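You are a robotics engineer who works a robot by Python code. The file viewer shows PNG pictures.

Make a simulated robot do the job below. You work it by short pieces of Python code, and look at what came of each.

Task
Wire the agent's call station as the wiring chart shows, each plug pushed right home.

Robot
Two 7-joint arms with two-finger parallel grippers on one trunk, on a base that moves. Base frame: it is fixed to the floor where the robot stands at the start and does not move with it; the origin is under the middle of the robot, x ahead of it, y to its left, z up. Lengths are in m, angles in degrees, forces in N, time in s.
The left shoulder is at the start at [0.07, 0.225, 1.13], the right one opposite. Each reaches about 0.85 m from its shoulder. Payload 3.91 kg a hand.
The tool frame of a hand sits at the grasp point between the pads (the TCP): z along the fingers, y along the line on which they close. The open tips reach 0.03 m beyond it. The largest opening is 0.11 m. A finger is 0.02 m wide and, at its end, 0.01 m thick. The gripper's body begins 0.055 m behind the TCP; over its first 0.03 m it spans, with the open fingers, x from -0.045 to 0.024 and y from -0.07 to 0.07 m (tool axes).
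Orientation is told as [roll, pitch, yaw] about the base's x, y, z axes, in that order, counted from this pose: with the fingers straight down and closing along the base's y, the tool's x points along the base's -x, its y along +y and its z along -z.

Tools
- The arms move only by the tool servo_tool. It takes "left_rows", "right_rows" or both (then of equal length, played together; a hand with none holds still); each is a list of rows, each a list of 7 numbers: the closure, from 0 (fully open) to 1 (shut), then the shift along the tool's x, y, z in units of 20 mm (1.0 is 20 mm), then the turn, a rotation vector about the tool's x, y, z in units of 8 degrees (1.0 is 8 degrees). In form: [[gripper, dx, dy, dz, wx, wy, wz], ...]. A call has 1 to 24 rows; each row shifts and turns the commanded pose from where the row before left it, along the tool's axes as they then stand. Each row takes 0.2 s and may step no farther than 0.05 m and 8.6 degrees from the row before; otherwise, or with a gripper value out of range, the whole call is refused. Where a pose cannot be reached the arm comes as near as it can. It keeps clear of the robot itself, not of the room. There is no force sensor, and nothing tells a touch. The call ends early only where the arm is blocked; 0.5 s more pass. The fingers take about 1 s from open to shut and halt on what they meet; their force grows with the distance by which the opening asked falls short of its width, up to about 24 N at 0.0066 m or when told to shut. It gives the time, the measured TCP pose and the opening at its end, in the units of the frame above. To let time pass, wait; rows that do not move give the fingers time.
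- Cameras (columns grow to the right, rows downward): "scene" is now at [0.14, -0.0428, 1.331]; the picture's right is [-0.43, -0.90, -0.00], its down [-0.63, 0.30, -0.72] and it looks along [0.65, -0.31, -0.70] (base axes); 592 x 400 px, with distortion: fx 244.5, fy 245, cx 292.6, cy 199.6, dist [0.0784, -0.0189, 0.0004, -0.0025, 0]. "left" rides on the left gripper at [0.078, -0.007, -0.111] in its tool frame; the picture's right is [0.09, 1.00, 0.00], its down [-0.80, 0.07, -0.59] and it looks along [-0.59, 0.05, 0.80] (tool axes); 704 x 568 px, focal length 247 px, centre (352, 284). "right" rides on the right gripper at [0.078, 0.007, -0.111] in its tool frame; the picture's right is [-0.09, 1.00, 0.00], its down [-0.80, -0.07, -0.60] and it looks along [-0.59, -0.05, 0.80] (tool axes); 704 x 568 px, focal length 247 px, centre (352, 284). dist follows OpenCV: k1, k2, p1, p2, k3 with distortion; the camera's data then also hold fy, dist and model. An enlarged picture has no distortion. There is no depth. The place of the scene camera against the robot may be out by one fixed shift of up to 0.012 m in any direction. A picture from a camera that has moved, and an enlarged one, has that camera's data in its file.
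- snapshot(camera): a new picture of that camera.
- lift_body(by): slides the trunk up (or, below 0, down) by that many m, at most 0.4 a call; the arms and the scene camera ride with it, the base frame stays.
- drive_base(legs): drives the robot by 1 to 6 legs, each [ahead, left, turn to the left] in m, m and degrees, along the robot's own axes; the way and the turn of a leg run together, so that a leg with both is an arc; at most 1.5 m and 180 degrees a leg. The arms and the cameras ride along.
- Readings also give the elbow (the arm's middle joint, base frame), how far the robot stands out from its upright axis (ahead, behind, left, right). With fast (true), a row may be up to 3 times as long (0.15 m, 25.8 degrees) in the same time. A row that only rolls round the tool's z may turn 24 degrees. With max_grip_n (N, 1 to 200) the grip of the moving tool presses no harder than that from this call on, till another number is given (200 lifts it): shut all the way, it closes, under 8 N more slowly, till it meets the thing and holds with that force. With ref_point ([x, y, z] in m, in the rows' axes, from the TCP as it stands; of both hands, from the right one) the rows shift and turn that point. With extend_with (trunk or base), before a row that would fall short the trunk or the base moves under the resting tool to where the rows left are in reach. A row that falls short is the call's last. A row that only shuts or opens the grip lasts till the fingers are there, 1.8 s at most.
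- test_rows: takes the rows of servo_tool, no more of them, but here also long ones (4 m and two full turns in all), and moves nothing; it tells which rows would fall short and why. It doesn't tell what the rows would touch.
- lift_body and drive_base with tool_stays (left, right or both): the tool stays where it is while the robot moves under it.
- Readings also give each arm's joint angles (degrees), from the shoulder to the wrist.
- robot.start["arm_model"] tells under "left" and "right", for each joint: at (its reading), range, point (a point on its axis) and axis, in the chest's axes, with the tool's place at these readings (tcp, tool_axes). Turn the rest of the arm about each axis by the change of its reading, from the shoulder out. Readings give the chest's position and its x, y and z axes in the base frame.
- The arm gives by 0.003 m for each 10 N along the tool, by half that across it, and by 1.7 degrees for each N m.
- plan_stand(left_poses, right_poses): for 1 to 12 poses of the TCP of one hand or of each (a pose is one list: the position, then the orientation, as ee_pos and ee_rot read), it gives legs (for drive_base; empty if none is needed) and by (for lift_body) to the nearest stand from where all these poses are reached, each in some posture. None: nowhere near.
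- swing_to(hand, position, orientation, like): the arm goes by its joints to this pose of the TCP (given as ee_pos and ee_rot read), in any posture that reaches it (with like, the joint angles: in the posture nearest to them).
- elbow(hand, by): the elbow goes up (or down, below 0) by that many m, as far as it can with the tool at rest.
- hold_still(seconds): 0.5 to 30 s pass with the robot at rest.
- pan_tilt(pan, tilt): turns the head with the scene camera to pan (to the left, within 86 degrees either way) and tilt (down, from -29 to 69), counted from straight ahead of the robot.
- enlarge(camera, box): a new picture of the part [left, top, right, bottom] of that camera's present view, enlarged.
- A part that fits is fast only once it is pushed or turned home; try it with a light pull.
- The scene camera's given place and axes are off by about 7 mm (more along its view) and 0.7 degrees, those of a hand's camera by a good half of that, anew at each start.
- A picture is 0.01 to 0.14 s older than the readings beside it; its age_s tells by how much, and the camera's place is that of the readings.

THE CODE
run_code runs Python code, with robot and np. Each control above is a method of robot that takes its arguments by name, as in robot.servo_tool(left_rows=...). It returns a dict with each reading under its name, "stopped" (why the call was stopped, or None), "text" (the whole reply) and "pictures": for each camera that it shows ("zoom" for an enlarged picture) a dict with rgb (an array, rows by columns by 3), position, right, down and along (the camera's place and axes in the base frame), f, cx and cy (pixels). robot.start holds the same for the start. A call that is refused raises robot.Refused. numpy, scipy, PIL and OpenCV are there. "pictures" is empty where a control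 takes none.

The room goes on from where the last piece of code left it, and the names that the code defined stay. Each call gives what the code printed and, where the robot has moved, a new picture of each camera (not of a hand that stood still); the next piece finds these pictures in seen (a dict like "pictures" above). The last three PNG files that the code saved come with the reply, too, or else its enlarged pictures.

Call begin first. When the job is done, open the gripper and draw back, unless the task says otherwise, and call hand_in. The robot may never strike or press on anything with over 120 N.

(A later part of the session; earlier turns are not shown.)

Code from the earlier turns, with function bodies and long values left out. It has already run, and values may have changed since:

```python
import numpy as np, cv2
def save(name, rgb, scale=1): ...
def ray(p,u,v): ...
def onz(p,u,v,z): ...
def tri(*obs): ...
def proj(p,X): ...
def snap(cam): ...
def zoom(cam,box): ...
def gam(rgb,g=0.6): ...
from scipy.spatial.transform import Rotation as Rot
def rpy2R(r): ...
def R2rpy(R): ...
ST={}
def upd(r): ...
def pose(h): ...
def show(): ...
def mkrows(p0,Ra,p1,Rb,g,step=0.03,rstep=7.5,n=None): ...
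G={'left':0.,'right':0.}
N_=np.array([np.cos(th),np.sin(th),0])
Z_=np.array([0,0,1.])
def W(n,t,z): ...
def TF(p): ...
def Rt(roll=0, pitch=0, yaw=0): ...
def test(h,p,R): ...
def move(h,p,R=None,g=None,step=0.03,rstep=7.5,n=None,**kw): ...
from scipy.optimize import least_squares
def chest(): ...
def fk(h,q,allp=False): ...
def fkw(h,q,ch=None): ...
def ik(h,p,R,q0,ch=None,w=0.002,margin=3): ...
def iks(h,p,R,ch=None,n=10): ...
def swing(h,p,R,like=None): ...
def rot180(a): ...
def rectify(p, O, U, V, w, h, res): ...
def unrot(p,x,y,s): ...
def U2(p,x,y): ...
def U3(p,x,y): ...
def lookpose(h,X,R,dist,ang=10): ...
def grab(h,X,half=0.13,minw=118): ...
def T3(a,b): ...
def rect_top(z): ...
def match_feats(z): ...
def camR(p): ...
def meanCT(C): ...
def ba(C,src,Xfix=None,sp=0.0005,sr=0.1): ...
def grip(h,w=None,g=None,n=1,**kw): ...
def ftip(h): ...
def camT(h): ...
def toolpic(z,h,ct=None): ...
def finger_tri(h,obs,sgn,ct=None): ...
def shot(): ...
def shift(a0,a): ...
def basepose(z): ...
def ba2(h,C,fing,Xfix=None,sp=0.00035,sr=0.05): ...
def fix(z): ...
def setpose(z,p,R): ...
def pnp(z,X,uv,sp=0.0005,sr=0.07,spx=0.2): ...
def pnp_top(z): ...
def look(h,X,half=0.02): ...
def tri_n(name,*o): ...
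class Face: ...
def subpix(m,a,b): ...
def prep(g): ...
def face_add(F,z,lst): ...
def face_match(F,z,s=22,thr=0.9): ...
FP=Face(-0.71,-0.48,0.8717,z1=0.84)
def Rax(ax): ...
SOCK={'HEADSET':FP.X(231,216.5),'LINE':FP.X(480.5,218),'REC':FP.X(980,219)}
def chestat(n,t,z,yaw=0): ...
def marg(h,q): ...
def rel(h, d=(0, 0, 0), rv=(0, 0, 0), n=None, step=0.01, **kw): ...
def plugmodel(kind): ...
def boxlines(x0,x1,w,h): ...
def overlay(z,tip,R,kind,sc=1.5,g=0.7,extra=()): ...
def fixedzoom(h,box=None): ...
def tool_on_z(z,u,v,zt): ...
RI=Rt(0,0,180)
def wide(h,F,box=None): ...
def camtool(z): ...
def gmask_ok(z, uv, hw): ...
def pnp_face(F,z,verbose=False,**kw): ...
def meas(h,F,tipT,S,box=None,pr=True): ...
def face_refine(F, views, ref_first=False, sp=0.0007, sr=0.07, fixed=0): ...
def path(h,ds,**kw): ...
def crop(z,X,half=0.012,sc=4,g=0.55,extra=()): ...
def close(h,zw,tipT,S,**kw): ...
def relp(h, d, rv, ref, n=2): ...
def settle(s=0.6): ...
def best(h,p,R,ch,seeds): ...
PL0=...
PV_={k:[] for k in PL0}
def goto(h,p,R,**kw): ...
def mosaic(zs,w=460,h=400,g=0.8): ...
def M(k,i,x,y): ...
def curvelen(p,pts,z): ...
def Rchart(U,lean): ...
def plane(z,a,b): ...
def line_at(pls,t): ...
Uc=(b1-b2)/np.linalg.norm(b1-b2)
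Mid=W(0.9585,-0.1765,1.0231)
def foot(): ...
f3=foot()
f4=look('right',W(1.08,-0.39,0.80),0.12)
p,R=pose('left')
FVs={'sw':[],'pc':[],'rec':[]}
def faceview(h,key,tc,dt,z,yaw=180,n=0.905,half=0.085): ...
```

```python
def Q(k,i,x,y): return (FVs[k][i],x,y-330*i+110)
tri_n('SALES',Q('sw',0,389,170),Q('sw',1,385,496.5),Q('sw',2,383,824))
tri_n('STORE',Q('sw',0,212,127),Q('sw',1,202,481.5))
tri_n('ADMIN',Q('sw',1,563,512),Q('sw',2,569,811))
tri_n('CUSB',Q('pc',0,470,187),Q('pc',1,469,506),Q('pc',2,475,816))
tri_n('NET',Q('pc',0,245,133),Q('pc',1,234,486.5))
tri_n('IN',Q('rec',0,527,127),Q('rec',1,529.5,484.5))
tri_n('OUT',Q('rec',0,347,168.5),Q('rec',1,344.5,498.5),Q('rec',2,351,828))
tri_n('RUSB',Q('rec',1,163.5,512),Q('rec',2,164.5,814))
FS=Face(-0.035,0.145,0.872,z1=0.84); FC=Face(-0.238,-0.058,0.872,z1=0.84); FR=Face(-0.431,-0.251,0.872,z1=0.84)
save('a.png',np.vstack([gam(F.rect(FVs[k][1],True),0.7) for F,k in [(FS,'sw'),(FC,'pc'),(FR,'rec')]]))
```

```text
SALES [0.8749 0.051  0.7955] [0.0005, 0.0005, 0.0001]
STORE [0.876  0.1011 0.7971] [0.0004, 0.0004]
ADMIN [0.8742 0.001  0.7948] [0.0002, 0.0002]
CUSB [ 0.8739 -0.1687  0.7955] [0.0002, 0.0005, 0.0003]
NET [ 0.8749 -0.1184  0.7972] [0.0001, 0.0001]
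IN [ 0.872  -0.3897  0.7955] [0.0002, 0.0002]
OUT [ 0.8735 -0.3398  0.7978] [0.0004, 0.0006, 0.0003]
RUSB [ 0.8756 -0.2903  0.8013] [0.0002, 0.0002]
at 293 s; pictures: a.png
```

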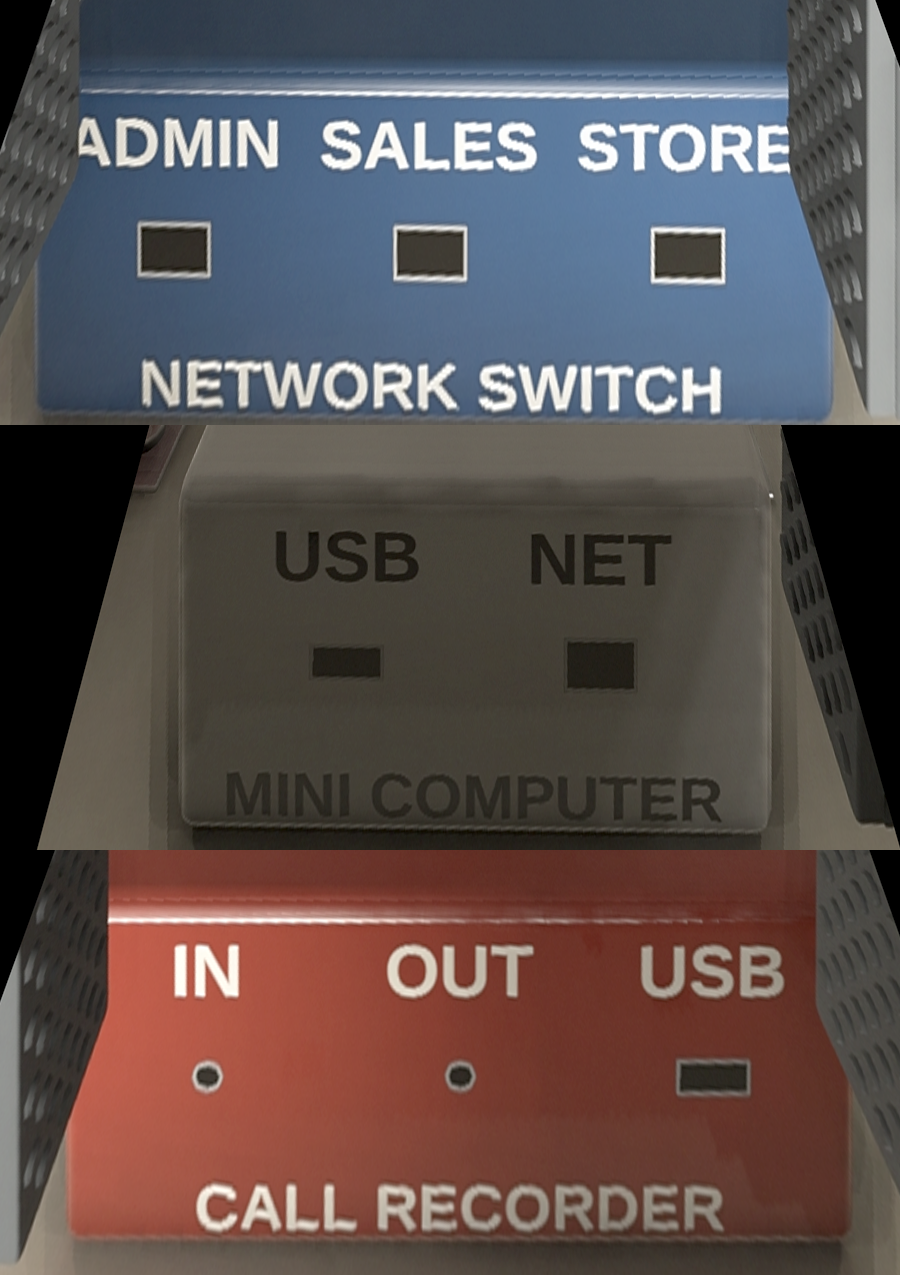

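```python
def sym_center(g,x,y,hw,hh):
    x=int(round(x));y=int(round(y)); T=g[y-hh:y+hh+1,x-hw:x+hw+1][::-1,::-1].copy(); s=12
    m=cv2.matchTemplate(g[y-hh-s:y+hh+s+1,x-hw-s:x+hw+s+1],T,cv2.TM_CCOEFF_NORMED); _,mx,_,(a,b)=cv2.minMaxLoc(m); a,b=subpix(m,a,b)
    return x+(a-s)/2,y+(b-s)/2
def build(F,views,n0,socks,labels,bottom):
    # socks/labels/bottom are given in the picture above (plane 0.872)
    F0=Face(F.tm-F.w/2,F.tm+F.w/2,0.872,z1=0.84); F.set(n0,0); F.feat=[]; z=views[1]
    def conv(x,y):
        X=F.hit(z,*proj(z,F0.X(x,y))[0]); return (X-F.O)@F.U/F.res,(X-F.O)@F.V/F.res
    g=prep(F.rect(z)); F.sock={}
    for name,(x,y,hw,hh) in socks.items():
        x,y=sym_center(g,*conv(x,y),hw,hh); xi,yi=int(round(x)),int(round(y))
        F.sock[name]=(len(F.feat),(x-xi)*F.res*F.U+(y-yi)*F.res*F.V); face_add(F,z,[(xi,yi,hw,hh)])
    for xs,y,hh in [(labels[0],labels[1],30),(bottom[0],bottom[1],22)]:
        for x in xs:
            a,b=conv(x,y); face_add(F,z,[(int(round(a)),int(round(b)),32,hh)])
def refine2(F,views,sp=0.0006,sr=0.06):
    obs=[]
    for z in views:
        mm=[]
        for a in face_match(F,z,s=26,thr=0.88):
            f=F.feat[a[0]]; x,y=f['x']+a[2][0],f['y']+a[2][1]
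            cs=proj(z,[F.X(x+i*f['hw'],y+j*f['hh']*0.8) for i in(-1,0,1) for j in(-1,1)])
            if all(gmask_ok(z,c,0) for c in cs): mm.append(a)
        obs.append(mm)
    Xi=np.array([F.X(f['x'],f['y']) for f in F.feat]); nX=len(Xi); si=[v[0] for v in F.sock.values()]; so=np.array([v[1] for v in F.sock.values()]); prot=np.zeros(nX); prot[si]=0.0003
    def f(x):
        X=Xi+x[2:2+3*nX].reshape(-1,3); pv=x[2+3*nX:].reshape(-1,6); res=[]
        for k,(z,mm) in enumerate(zip(views,obs)):
            R=Rot.from_rotvec(pv[k,3:]).as_matrix()@camR(z); c=(X[[a[0] for a in mm]]-z['position']-pv[k,:3])@R
            res.append(((c[:,:2]/c[:,2:]*z['f']+[z['cx'],z['cy']]-np.array([a[1] for a in mm]))/0.15).ravel())
        res+=[pv[:,:3].ravel()/sp,pv[:,3:].ravel()/np.radians(sr),x[2:2+3*nX]/0.02]
        Y=TF(X); res.append((Y[:,0]-prot-F.n0-x[0]+x[1]*(Y[:,1]-F.tm))/0.00005)
        Ss=X[si]+so; res+=[(np.linalg.norm(np.diff(Ss,axis=0),axis=1)-0.04995)/0.00005,np.diff(Ss[:,2])/0.00008]
        return np.concatenate(res)
    s=least_squares(f,np.zeros(2+3*nX+6*len(views)),x_scale=1e-3,loss='soft_l1',f_scale=2); x=s.x
    X=Xi+x[2:2+3*nX].reshape(-1,3); pv=x[2+3*nX:].reshape(-1,6)
    for ft,xx in zip(F.feat,X): ft['X']=xx
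    no=2*sum(len(m) for m in obs); print('rms px',np.sqrt(np.mean(s.fun[:no]**2))*0.15,[len(m) for m in obs],'plane',F.n0+x[0],'yaw',np.degrees(x[1])); print((TF(pv[:,:3])*1e3).round(2).tolist())
    for k,(i,o) in F.sock.items(): SOCK[k]=X[i]+o; print(k,TF(SOCK[k]))
ST['left_gripper_width']=0.11
build(FS,FVs['sw'],0.875,dict(ADMIN=(174,250,46,38),SALES=(430,253,46,38),STORE=(688,256,46,38)),([145,200,250,350,405,460,510,610,665,720],145),([170,230,290,350,410,510,570,630,690],386))
build(FC,FVs['pc'],0.8743,dict(CUSB=(347,662-425,46,28),NET=(601,664-425,46,36)),([300,346,395,555,600,645],558-425),([255,315,400,460,520,580,640,695],794-425))
build(FR,FVs['rec'],0.873,dict(IN=(207,1077-850,25,25),OUT=(460,1076-850,25,25),RUSB=(713,1078-850,46,28)),([190,222,415,460,508,665,712,760],971-850),([225,280,335,405,460,520,580,640,695],1207-850))
for F,k in [(FS,'sw'),(FC,'pc'),(FR,'rec')]: refine2(F,FVs[k])
```

```text
rms px 0.027365273880123147 [10, 14, 9] plane 0.8747702373334032 yaw -0.38472667883875716
[[0.32, -0.07, -0.83], [-0.25, -0.22, 0.56], [-0.06, 0.3, 0.17]]
ADMIN [0.8747 0.0012 0.7958]
SALES [0.8751 0.0512 0.7958]
STORE [0.8754 0.1011 0.7958]
rms px 0.013511598747593057 [8, 10, 9] plane 0.8737539449848942 yaw -0.3659173828851997
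[[-0.01, -0.05, -0.12], [0.17, -0.26, -0.11], [-0.15, 0.32, 0.25]]
CUSB [ 0.8739 -0.1686  0.7954]
NET [ 0.8742 -0.1187  0.7954]
rms px 0.026482433311640702 [9, 13, 9] plane 0.8728817530648638 yaw -0.08140556417240692
[[0.23, 0.02, -0.32], [-0.23, -0.59, -0.1], [-0.01, 0.59, 0.43]]
IN [ 0.8731 -0.3897  0.797 ]
OUT [ 0.8732 -0.3398  0.797 ]
RUSB [ 0.8733 -0.2899  0.797 ]
at 293 s; pictures: none, as the robot has not moved
```

```python
ZT=0.7623
goto('right',W(0.86,-0.42,0.96),Rt(0,0,180)); goto('right',W(0.82,-0.45,0.98),Rt(0,0,180))
def base_to(n,t,**kw):
    x,y,hd=ST['robot x, y, heading']; d=W(n,t,0)[:2]-[x,y]; c,s=np.cos(np.radians(hd)),np.sin(np.radians(hd))
    r=upd(robot.drive_base(legs=[[float(c*d[0]+s*d[1]),float(-s*d[0]+c*d[1]),0]],**kw)); x,y,hd=ST['robot x, y, heading']; print('base',TF([x,y,0])[:2],hd)
goto('left',W(0.85,-0.08,0.98),Rt(0,0,180))
base_to(0.22,-0.28); base_to(0.22,0.02)
XY=(PL0['y1']+PL0['y2'])/2
for yaw,d,a in [(180,0.26,12),(245,0.25,18)]:
    R=Rt(0,0,yaw); p=lookpose('left',XY,R,d,a); p[2]=max(p[2],0.90)
    goto('right',W(0.62,-0.27,0.98),Rt(0,0,180))
    if goto('left',p,R):
        for k in ['y1','y2']: PV_[k].append(look('left',PL0[k]))
save('a.png',np.vstack([mosaic(PV_['y1']),mosaic(PV_['y2'])]))
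```

```text
move err right [0.0005 0.0006 0.0001] 0.77
move err left [-0.0003 -0.0025  0.0005] 0.32
base [ 0.2249 -0.2791] -11.0
base [0.2172 0.0166] -10.5
at 313 s; pictures: scene, right, left, a.png
```

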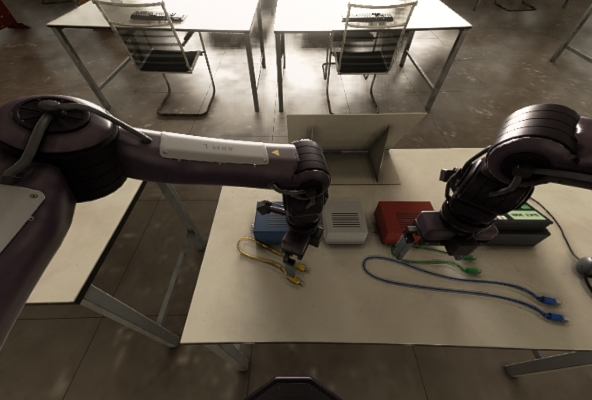

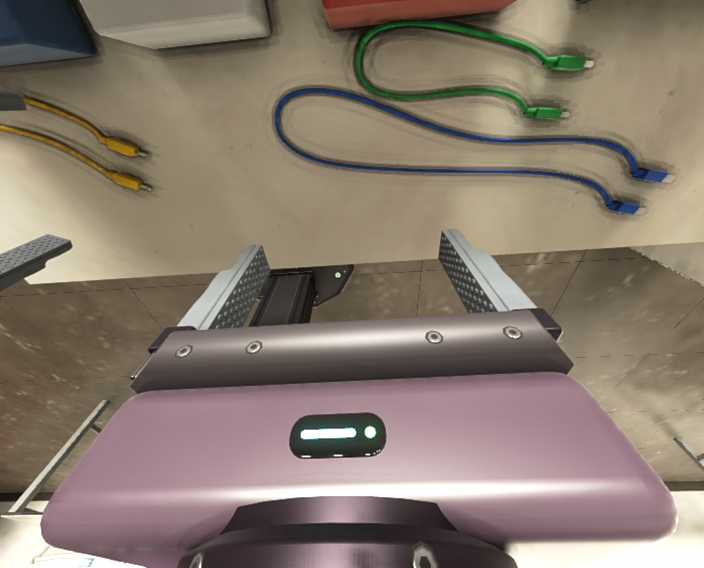

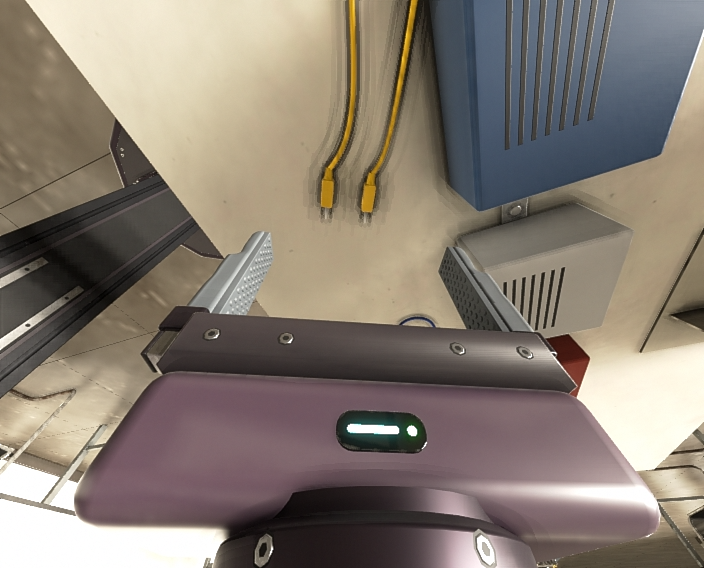

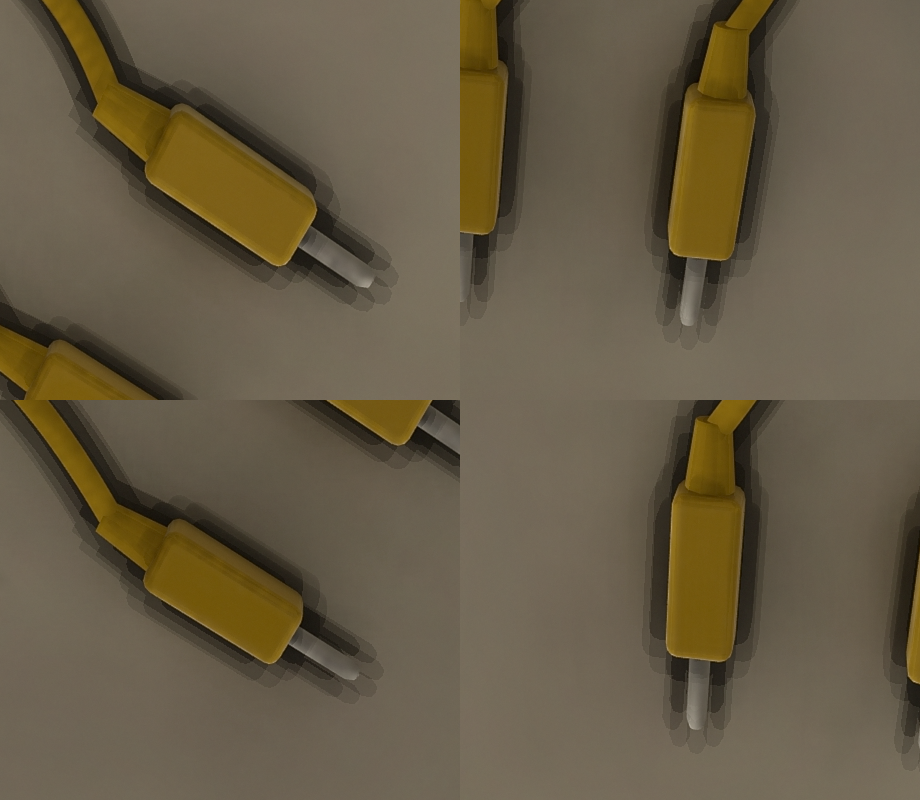

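```python
for k,a,b,ta,tb in [('y1',(373,283),(689,324),(103,99),(731,26)),('y2',(357,675),(696,727),(106,516),(715,424))]:
    tri_n(k+' tip',M(k,0,*a),M(k,1,*b)); tri_n(k+' tail',M(k,0,*ta),M(k,1,*tb))
    PL0[k+'tip']=(onz(*M(k,0,*a),0.7675)+onz(*M(k,1,*b),0.7675))/2; PL0[k+'tail']=(onz(*M(k,0,*ta),0.7675)+onz(*M(k,1,*tb),0.7675))/2
PM={'jack':(0.014,0.039,0.011,0.011,0.0035,0.0035)}
def plugmodel(kind): return PM[kind]
HUE={'y':(15,32),'g':(45,85),'b':(100,125)}
def cmask(rgb,col):
    hsv=cv2.cvtColor(np.ascontiguousarray(rgb),cv2.COLOR_RGB2HSV); lo,hi=HUE[col]
    return (hsv[...,0]>=lo)&(hsv[...,0]<=hi)&(hsv[...,1]>(150 if col=='y' else 100))&(hsv[...,2]>15)
def refine_plug(z,tip,ax,kind,col):
    a,b,w,h,_,_=PM[kind]; ax=np.array([ax[0],ax[1],0]); ax/=np.linalg.norm(ax); lat=np.cross(Z_,ax); res=0.0001
    O=np.array([tip[0],tip[1],ZT+h-0.0012])-lat*0.016
    m=cmask(rectify(z,O,lat,ax,0.032,0.05,res),col)
    n,lab=cv2.connectedComponents(m.astype(np.uint8)); L=lab[int((a+b)/2/res),160]
    if L==0: print('no plug at centre'); return tip,ax
    m=lab==L; rows=np.where(m.sum(1)>0.6*w/res)[0]; r0=rows[0]; rs=np.arange(r0+30,r0+int((b-a)/res)-40)
    cs=np.array([(np.where(m[r])[0][[0,-1]]).mean() for r in rs]); ws=m[rs].sum(1).mean()*res
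    k,c0=np.polyfit(rs,cs,1); ax2=ax+lat*k; ax2/=np.linalg.norm(ax2)
    front=O+lat*(k*r0+c0)*res+ax*r0*res; tip2=front-ax2*a; tip2[2]=ZT+h/2
    print('refine: along %.1f lat %.1f yaw %.1f width %.1f'%((tip2-tip)@ax*1e3,(tip2-tip)@lat*1e3,np.degrees(np.arctan(k)),ws*1e3)); return tip2,ax2
def unit(v): v=np.array(v,float); return v/np.linalg.norm(v)
ZG=0.7935
def hover(h,tip,ax,kind,col,back,opening=0.034,high=0.10):
    ax=unit([ax[0],ax[1],0]); gp=tip+ax*back; gp[2]=ZG
    grip(h,opening)
    if not(goto(h,gp+Z_*high,Rax(ax)) and goto(h,gp+Z_*0.025,Rax(ax),step=0.02)): return None
    z=look(h,tip+ax*back); tip,ax=refine_plug(z,tip,ax,kind,col)
    return tip,ax,z
def take(h,tip,ax,back,w):
    gp=tip+ax*back; gp[2]=ZG; R=Rax(ax)
    move(h,gp+Z_*0.012,R,step=0.006); settle(); move(h,gp,R,step=0.004); settle(); e=pose(h)[0]-gp; print('at',TF(e)*1e3)
    if np.linalg.norm(e)>0.0012: rel(h,-e*0.7); settle(); print('at',TF(pose(h)[0]-gp)*1e3)
    grip(h,w+0.004); grip(h,g=1.0); settle(); zg=fixedzoom(h); print('width',ST[h+'_gripper_width'],'tcp',TF(camtool(zg)[0]))
    return zg
tipA,axA,z=hover('left',PL0['y2tip'],PL0['y2tail']-PL0['y2tip'],'jack','y',0.0275)
save('a.png',overlay(z,tipA,Rax(axA),'jack'))
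```

```text
y1 tip [ 0.6652 -0.0308  0.7667] [0.0003, 0.0003]
y1 tail [0.6869 0.0135 0.7665] [0.0004, 0.0004]
y2 tip [ 0.6292 -0.0127  0.7669] [0.0004, 0.0004]
y2 tail [0.6515 0.0308 0.7671] [0.0005, 0.0005]
refine: along 0.1 lat 0.8 yaw 0.4 width 11.3
at 317 s; pictures: scene, left, a.png
```

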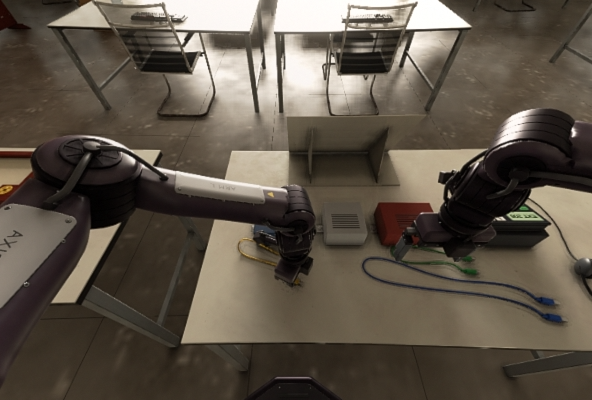

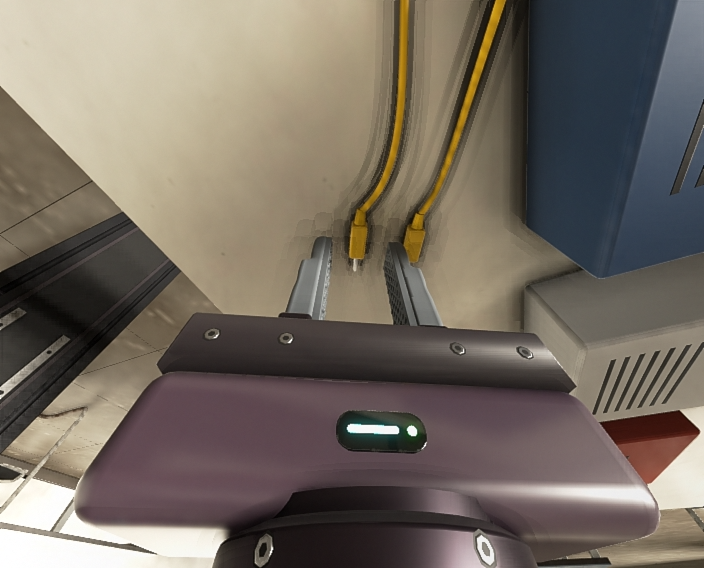

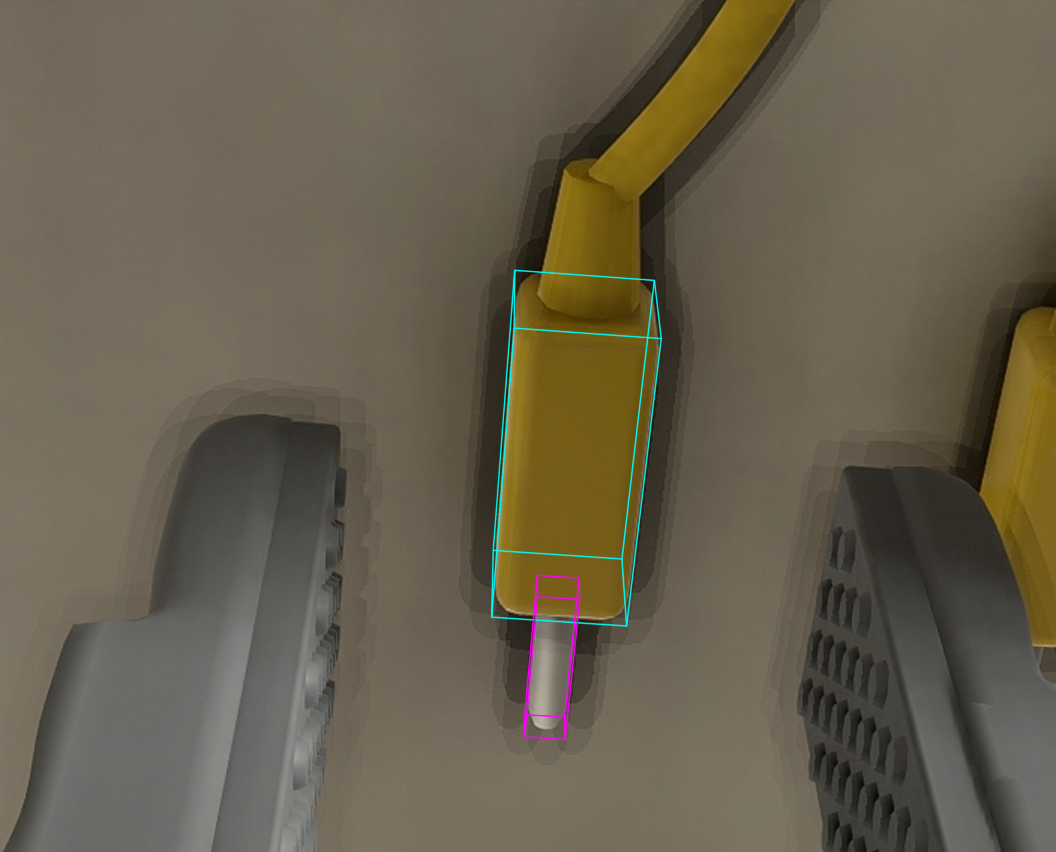

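```python
zgA=take('left',tipA,axA,0.0275,0.011)
HOLD={'left':dict(ztool=camtool(zgA)[0][2]-(ZT+0.0055))}
rel('left',Z_*0.05,step=0.015); 
goto('left',W(0.59,0.10,0.88),Rt(0,0,215),step=0.02); goto('left',W(0.60,0.23,0.88),Rt(0,0,180),step=0.02)
zA=fixedzoom('left'); print(HOLD)
goto('right',W(0.65,-0.08,0.92),Rt(0,0,225))
z=look('right',PL0['y1tip'],0.07)
save('a.png',np.hstack([gam(zgA['rgb']),gam(zA['rgb'])])); save('b.png',z['rgb'])
```

```text
at [ 1.2074 -1.2663  0.5   ]
at [ 0.2491 -1.0386  0.4   ]
width 0.0097 tcp [0.6412 0.0116 0.7934]
{'left': {'ztool': np.float64(0.025551024678676426)}}
at 333 s; pictures: scene, right, left, a.png, b.png
```

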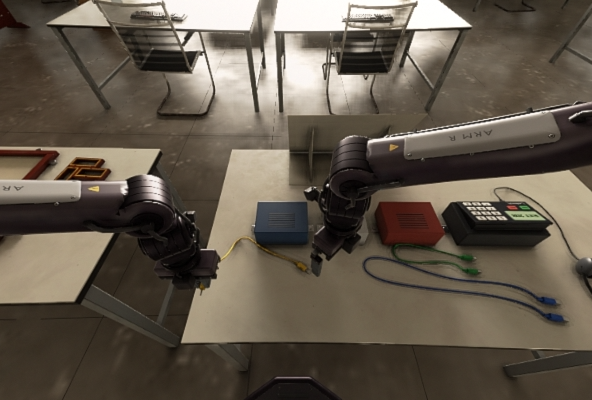

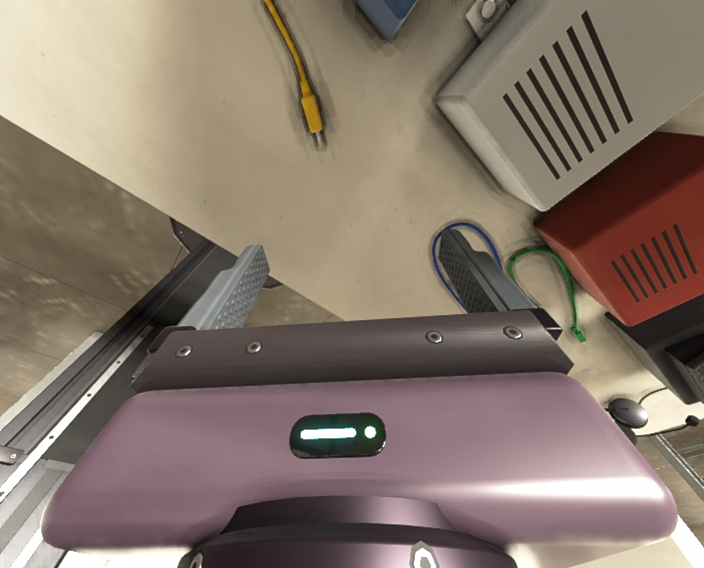

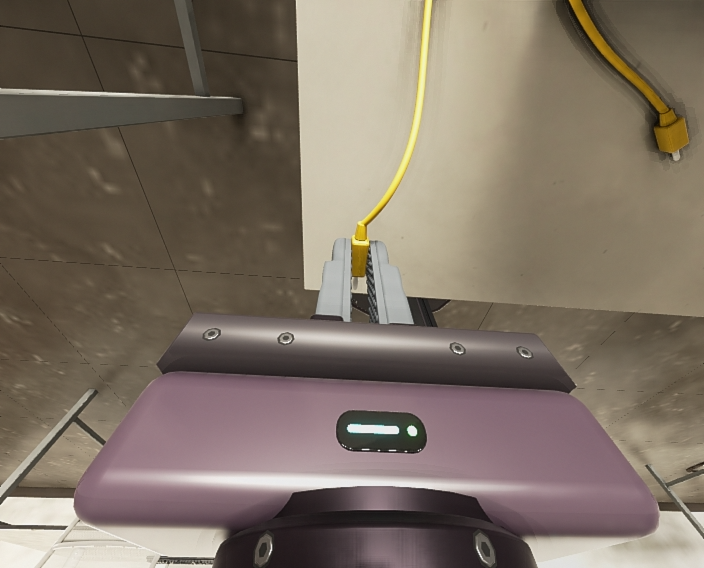

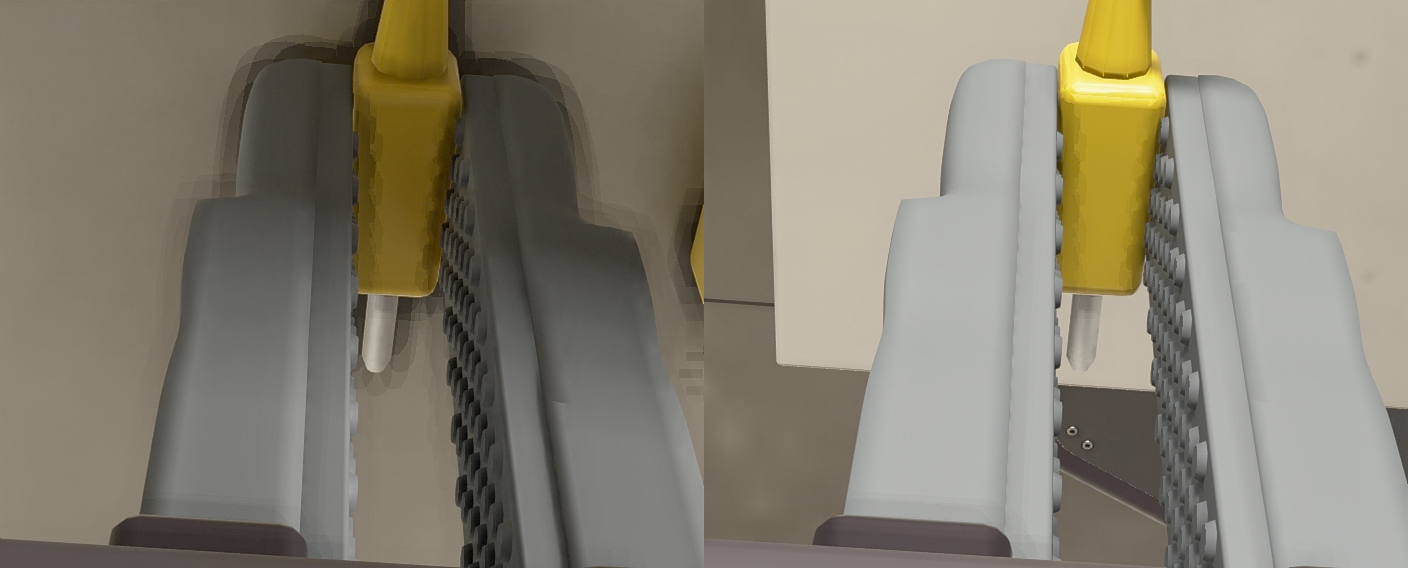

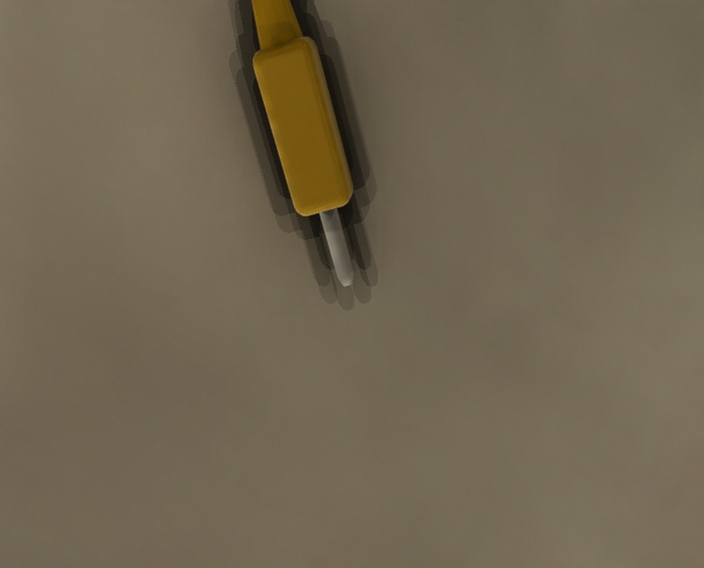

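```python
tipB,axB,z=hover('right',PL0['y1tip'],PL0['y1tail']-PL0['y1tip'],'jack','y',0.0275,high=0.08)
save('a.png',overlay(z,tipB,Rax(axB),'jack'))
zgB=take('right',tipB,axB,0.0275,0.011)
HOLD['right']=dict(ztool=camtool(zgB)[0][2]-(ZT+0.0055))
rel('right',Z_*0.07,step=0.015)
goto('right',W(0.63,-0.02,0.88),Rt(0,0,195),step=0.02)
zB=fixedzoom('right'); print(HOLD); save('b.png',np.hstack([gam(zgB['rgb']),gam(zB['rgb'])]))
```

```text
move err right [-0.0025  0.0011  0.0013] 0.32
refine: along 0.0 lat 1.7 yaw -10.6 width 11.5
at [-0.7767 -1.6556  0.7   ]
at [-0.9842  2.1715 -0.3   ]
width 0.0102 tcp [ 0.6813 -0.007   0.7934]
{'left': {'ztool': np.float64(0.025551024678676426)}, 'right': {'ztool': np.float64(0.02564849010939707)}}
at 348 s; pictures: scene, right, a.png, b.png
```

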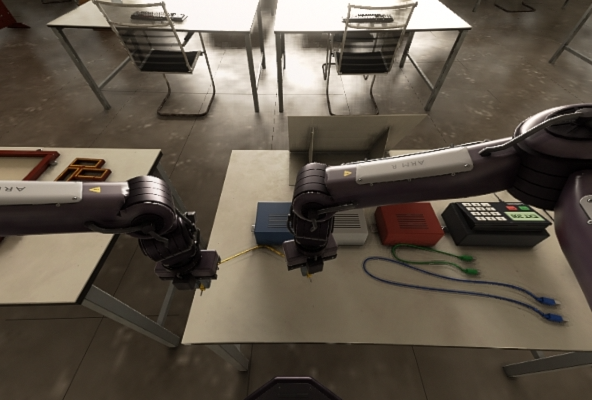

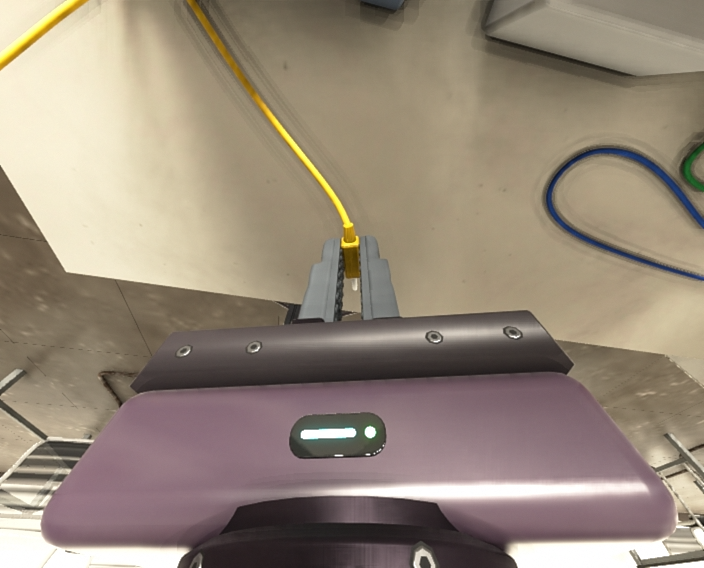

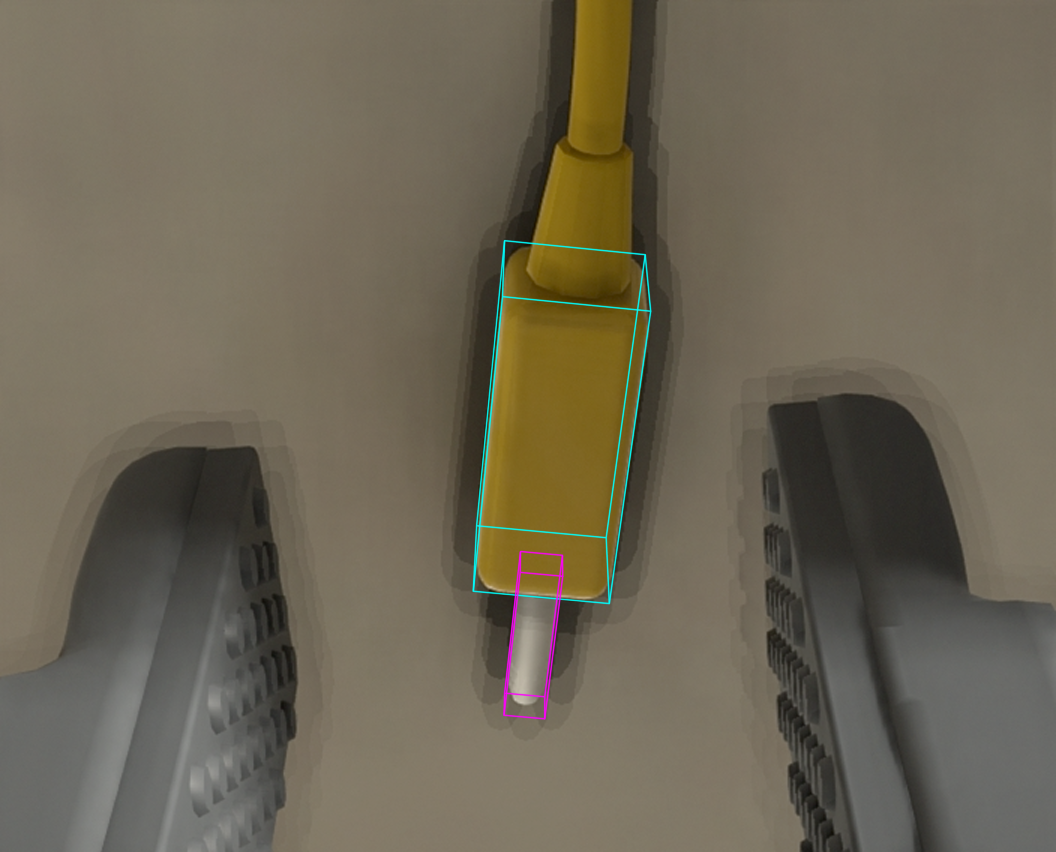

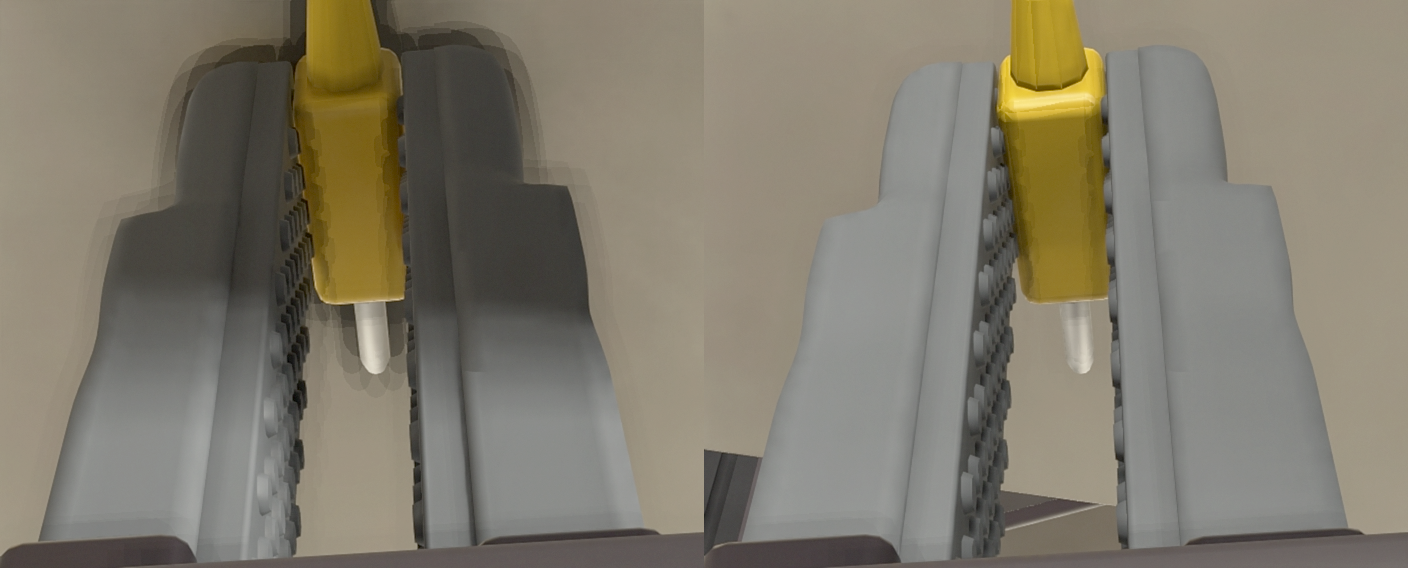

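```python
def move2(pl_,Rl,pr_,Rr,step=0.025,rstep=7,dry=True):
    tg={'left':(pl_,Rl),'right':(pr_,Rr)}
    n=max(len(mkrows(*pose(h),*tg[h],G[h],step,rstep)) for h in tg)
    if dry:
        m=min(n,8); t=robot.test_rows(**{h+'_rows':mkrows(*pose(h),*tg[h],G[h],n=m) for h in tg})['text']
        if not t.startswith('every'): print(t); return False
    rows={h:mkrows(*pose(h),*tg[h],G[h],n=n) for h in tg}
    for i in range(0,n,24):
        r=upd(robot.servo_tool(**{h+'_rows':rows[h][i:i+24] for h in tg}))
        if r.get('stopped'): return False
    settle()
    for h in tg:
        e=pose(h)[0]-tg[h][0]
        if np.linalg.norm(e)>0.004: print('err',h,TF(e))
    return True
move2(W(0.63,0.14,1.02),Rt(0,0,195),W(0.63,-0.10,1.02),Rt(0,0,165))
def tipray(h,z,u,v,zt): return tool_on_z(z,u,v,zt)
HOLD['left']['tip']=tool_on_z(zA,1081-704,367,HOLD['left']['ztool']); HOLD['right']['tip']=tool_on_z(zB,1080-704,369,HOLD['right']['ztool']); print(HOLD)
OTH={'left':'right','right':'left'}
def tipW(h): p,R=pose(h); return p+R@HOLD[h]['tip']
ims=[]
for h in ['left','right']:
    own=fixedzoom(h); tp,R=camtool(own); z=look(OTH[h],tipW(h)+R[:,0]*0.02); HOLD[h]['side']=(z,tp,R)
    ims.append(overlay(z,tp+R@HOLD[h]['tip'],R,'jack',sc=1))
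save('a.png',np.hstack(ims))
```

```text
{'left': {'ztool': np.float64(0.025551024678676426), 'tip': array([-0.0266,  0.0004,  0.0256])}, 'right': {'ztool': np.float64(0.02564849010939707), 'tip': array([-0.0287,  0.0003,  0.0256])}}
at 351 s; pictures: scene, right, left, a.png
```

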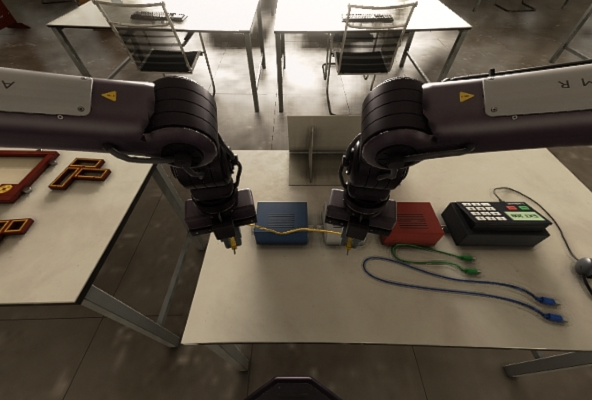

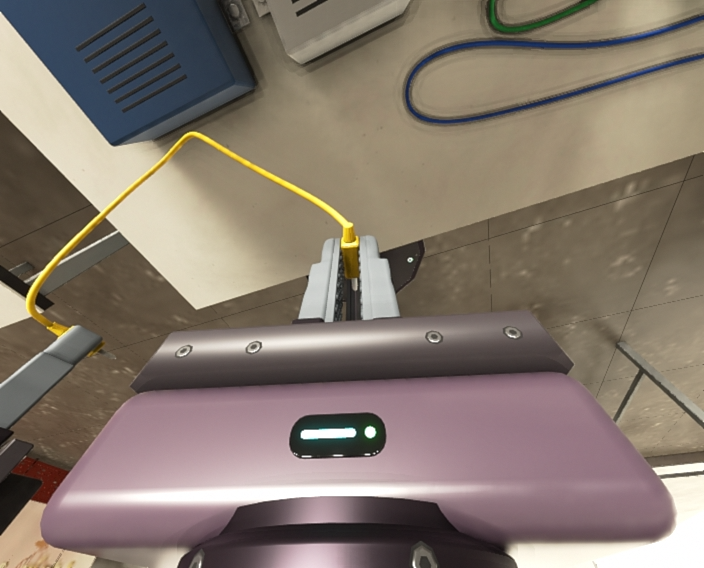

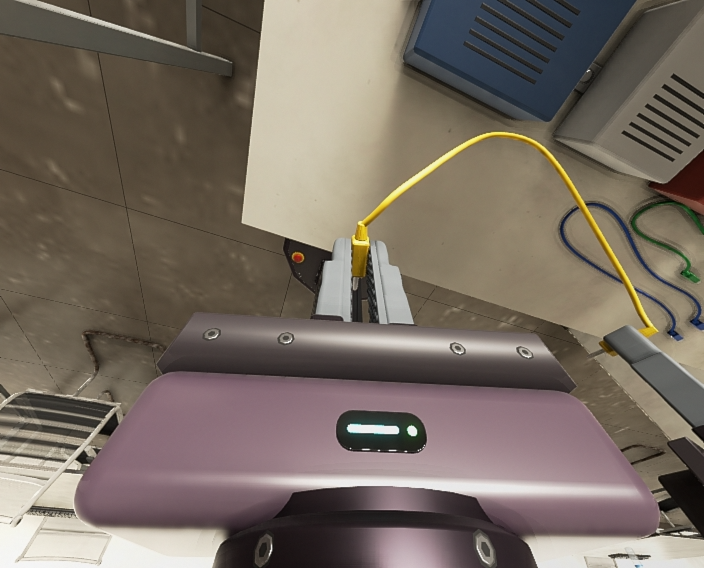

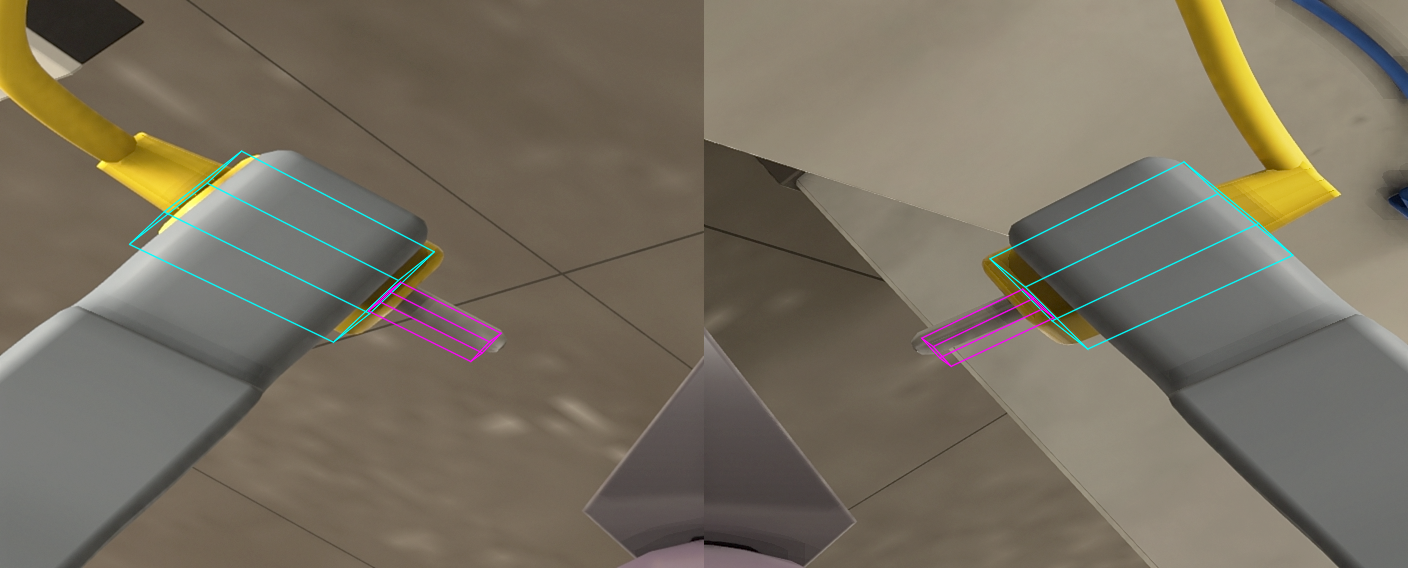

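```python
def tri_tip(h,own,uv,side,uv2):
    z,tp,R=side; o=toolpic(own,h)
    s=setpose(z,R.T@(z['position']-tp),R.T@camR(z))
    X,e=tri((o,*uv),(s,*uv2)); X=tool_on_z(own,*uv,X[2]); print(h,X,e); return X
HOLD['left']['tip']=tri_tip('left',zA,(1081-704,367),HOLD['left']['side'],(500,344))
HOLD['right']['tip']=tri_tip('right',zB,(1080-704,369),HOLD['right']['side'],(916-704,346))
move2(W(0.66,0.14,1.03),Rt(0,0,180),W(0.66,-0.10,1.03),Rt(0,0,180))
base_to(0.22,-0.40); base_to(0.40,-0.40); show()
```

```text
left [-0.0276  0.0005  0.0268] [0.0001, 0.0001]
right [-0.0301  0.0002  0.0275] [0.0, 0.0]
base [ 0.2204 -0.3968] -10.7
base [ 0.3965 -0.4012] -11.1
time_s 359.0
left_ee_pos [0.7759, -0.4309, 1.0295]
left_ee_rot [-0.1, -0.2, 169.4]
left_gripper_width 0.0097
left_joint angles [118.3, 32.2, -116.3, 111.5, -71.7, 18.0, -13.0]
left_elbow [0.6896, -0.1642, 1.3728]
right_ee_pos [0.7315, -0.6637, 1.0306]
right_ee_rot [0.1, -0.1, 169.2]
right_gripper_width 0.0102
right_joint angles [118.5, 30.7, -116.1, 111.1, -71.3, 18.6, -12.3]
right_elbow [0.5526, -0.885, 1.377]
robot x, y, heading [0.3159, -0.4673, -11.1]
stands out [0.545, 0.265, 0.443, 0.436]
chest position [0.3238, -0.4693, 1.2551]
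trunk travel left (down, up) [-0.749, 0.191]
at 359 s; pictures: scene, right, left
```

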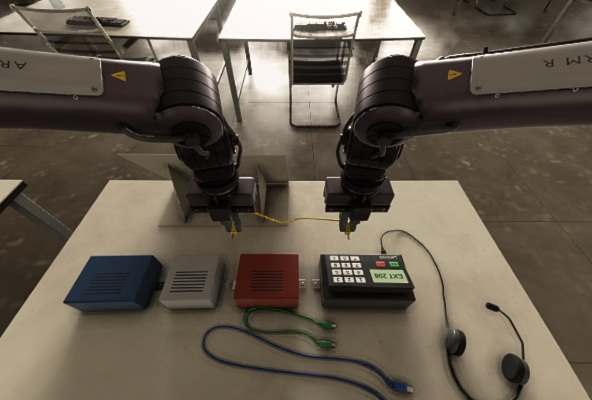

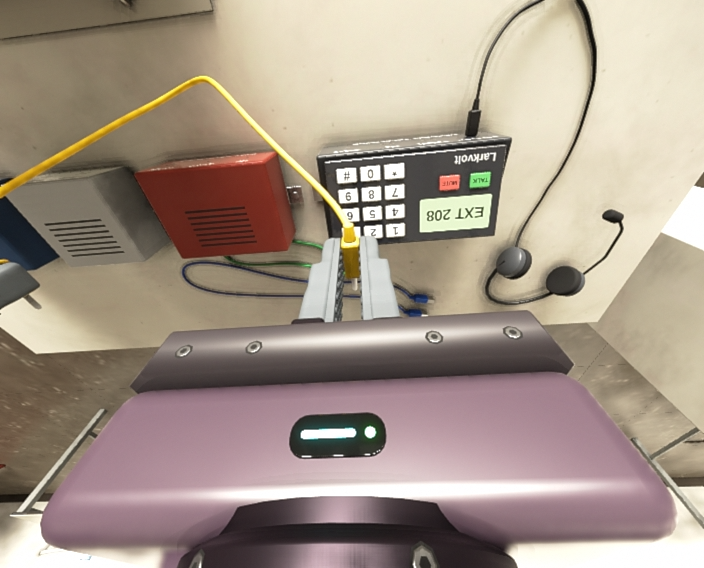

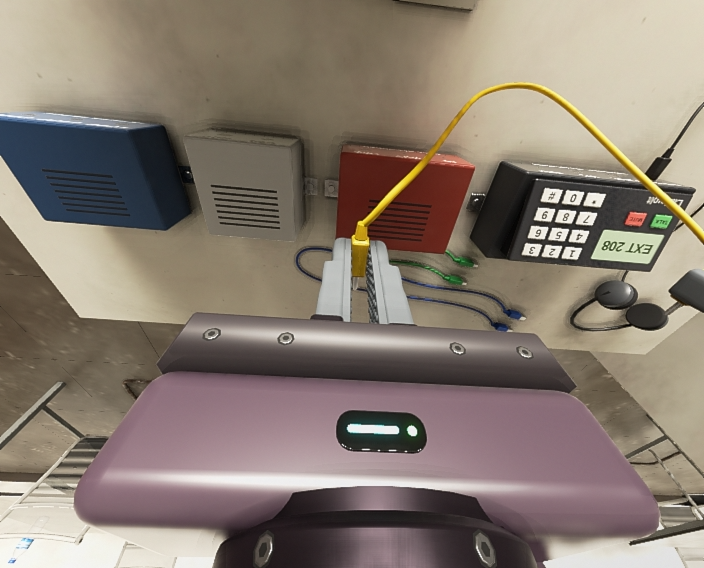

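```python
def pre(h,name,gap=0.012): return SOCK[name]+N_*gap-RI@HOLD[h]['tip']
pR=pre('right','REC')
move2(W(0.905,-0.285,0.97),Rt(0,0,188),W(0.91,-0.514,0.97),RI)
move2(W(0.918,-0.29,0.88),Rt(0,0,195),W(0.92,-0.514,0.88),RI,step=0.015)
move2(W(0.918,-0.295,0.835),Rt(0,0,195),pR,RI,step=0.01)
WBs={'REC':[270,170,560,404],'IN':[150,170,440,404],'RUSB':[270,170,560,404],'CUSB':[220,200,450,386],'LINE':[190,170,490,412],'SALES':[220,180,490,398]}
e,rv,zw=meas('right',FP,HOLD['right']['tip'],SOCK['REC'],WBs['REC']); save('a.png',zw['rgb'])
```

```text
tip-sock mm [11.78  1.78 -0.54] rot(n,t,z) [ 0.46 -0.04 -0.21] read [ 0.9144 -0.5123  0.8243] (6, 0.04, array([-0.63, -0.12, -0.14]))
at 367 s; pictures: scene, right, left, a.png
```

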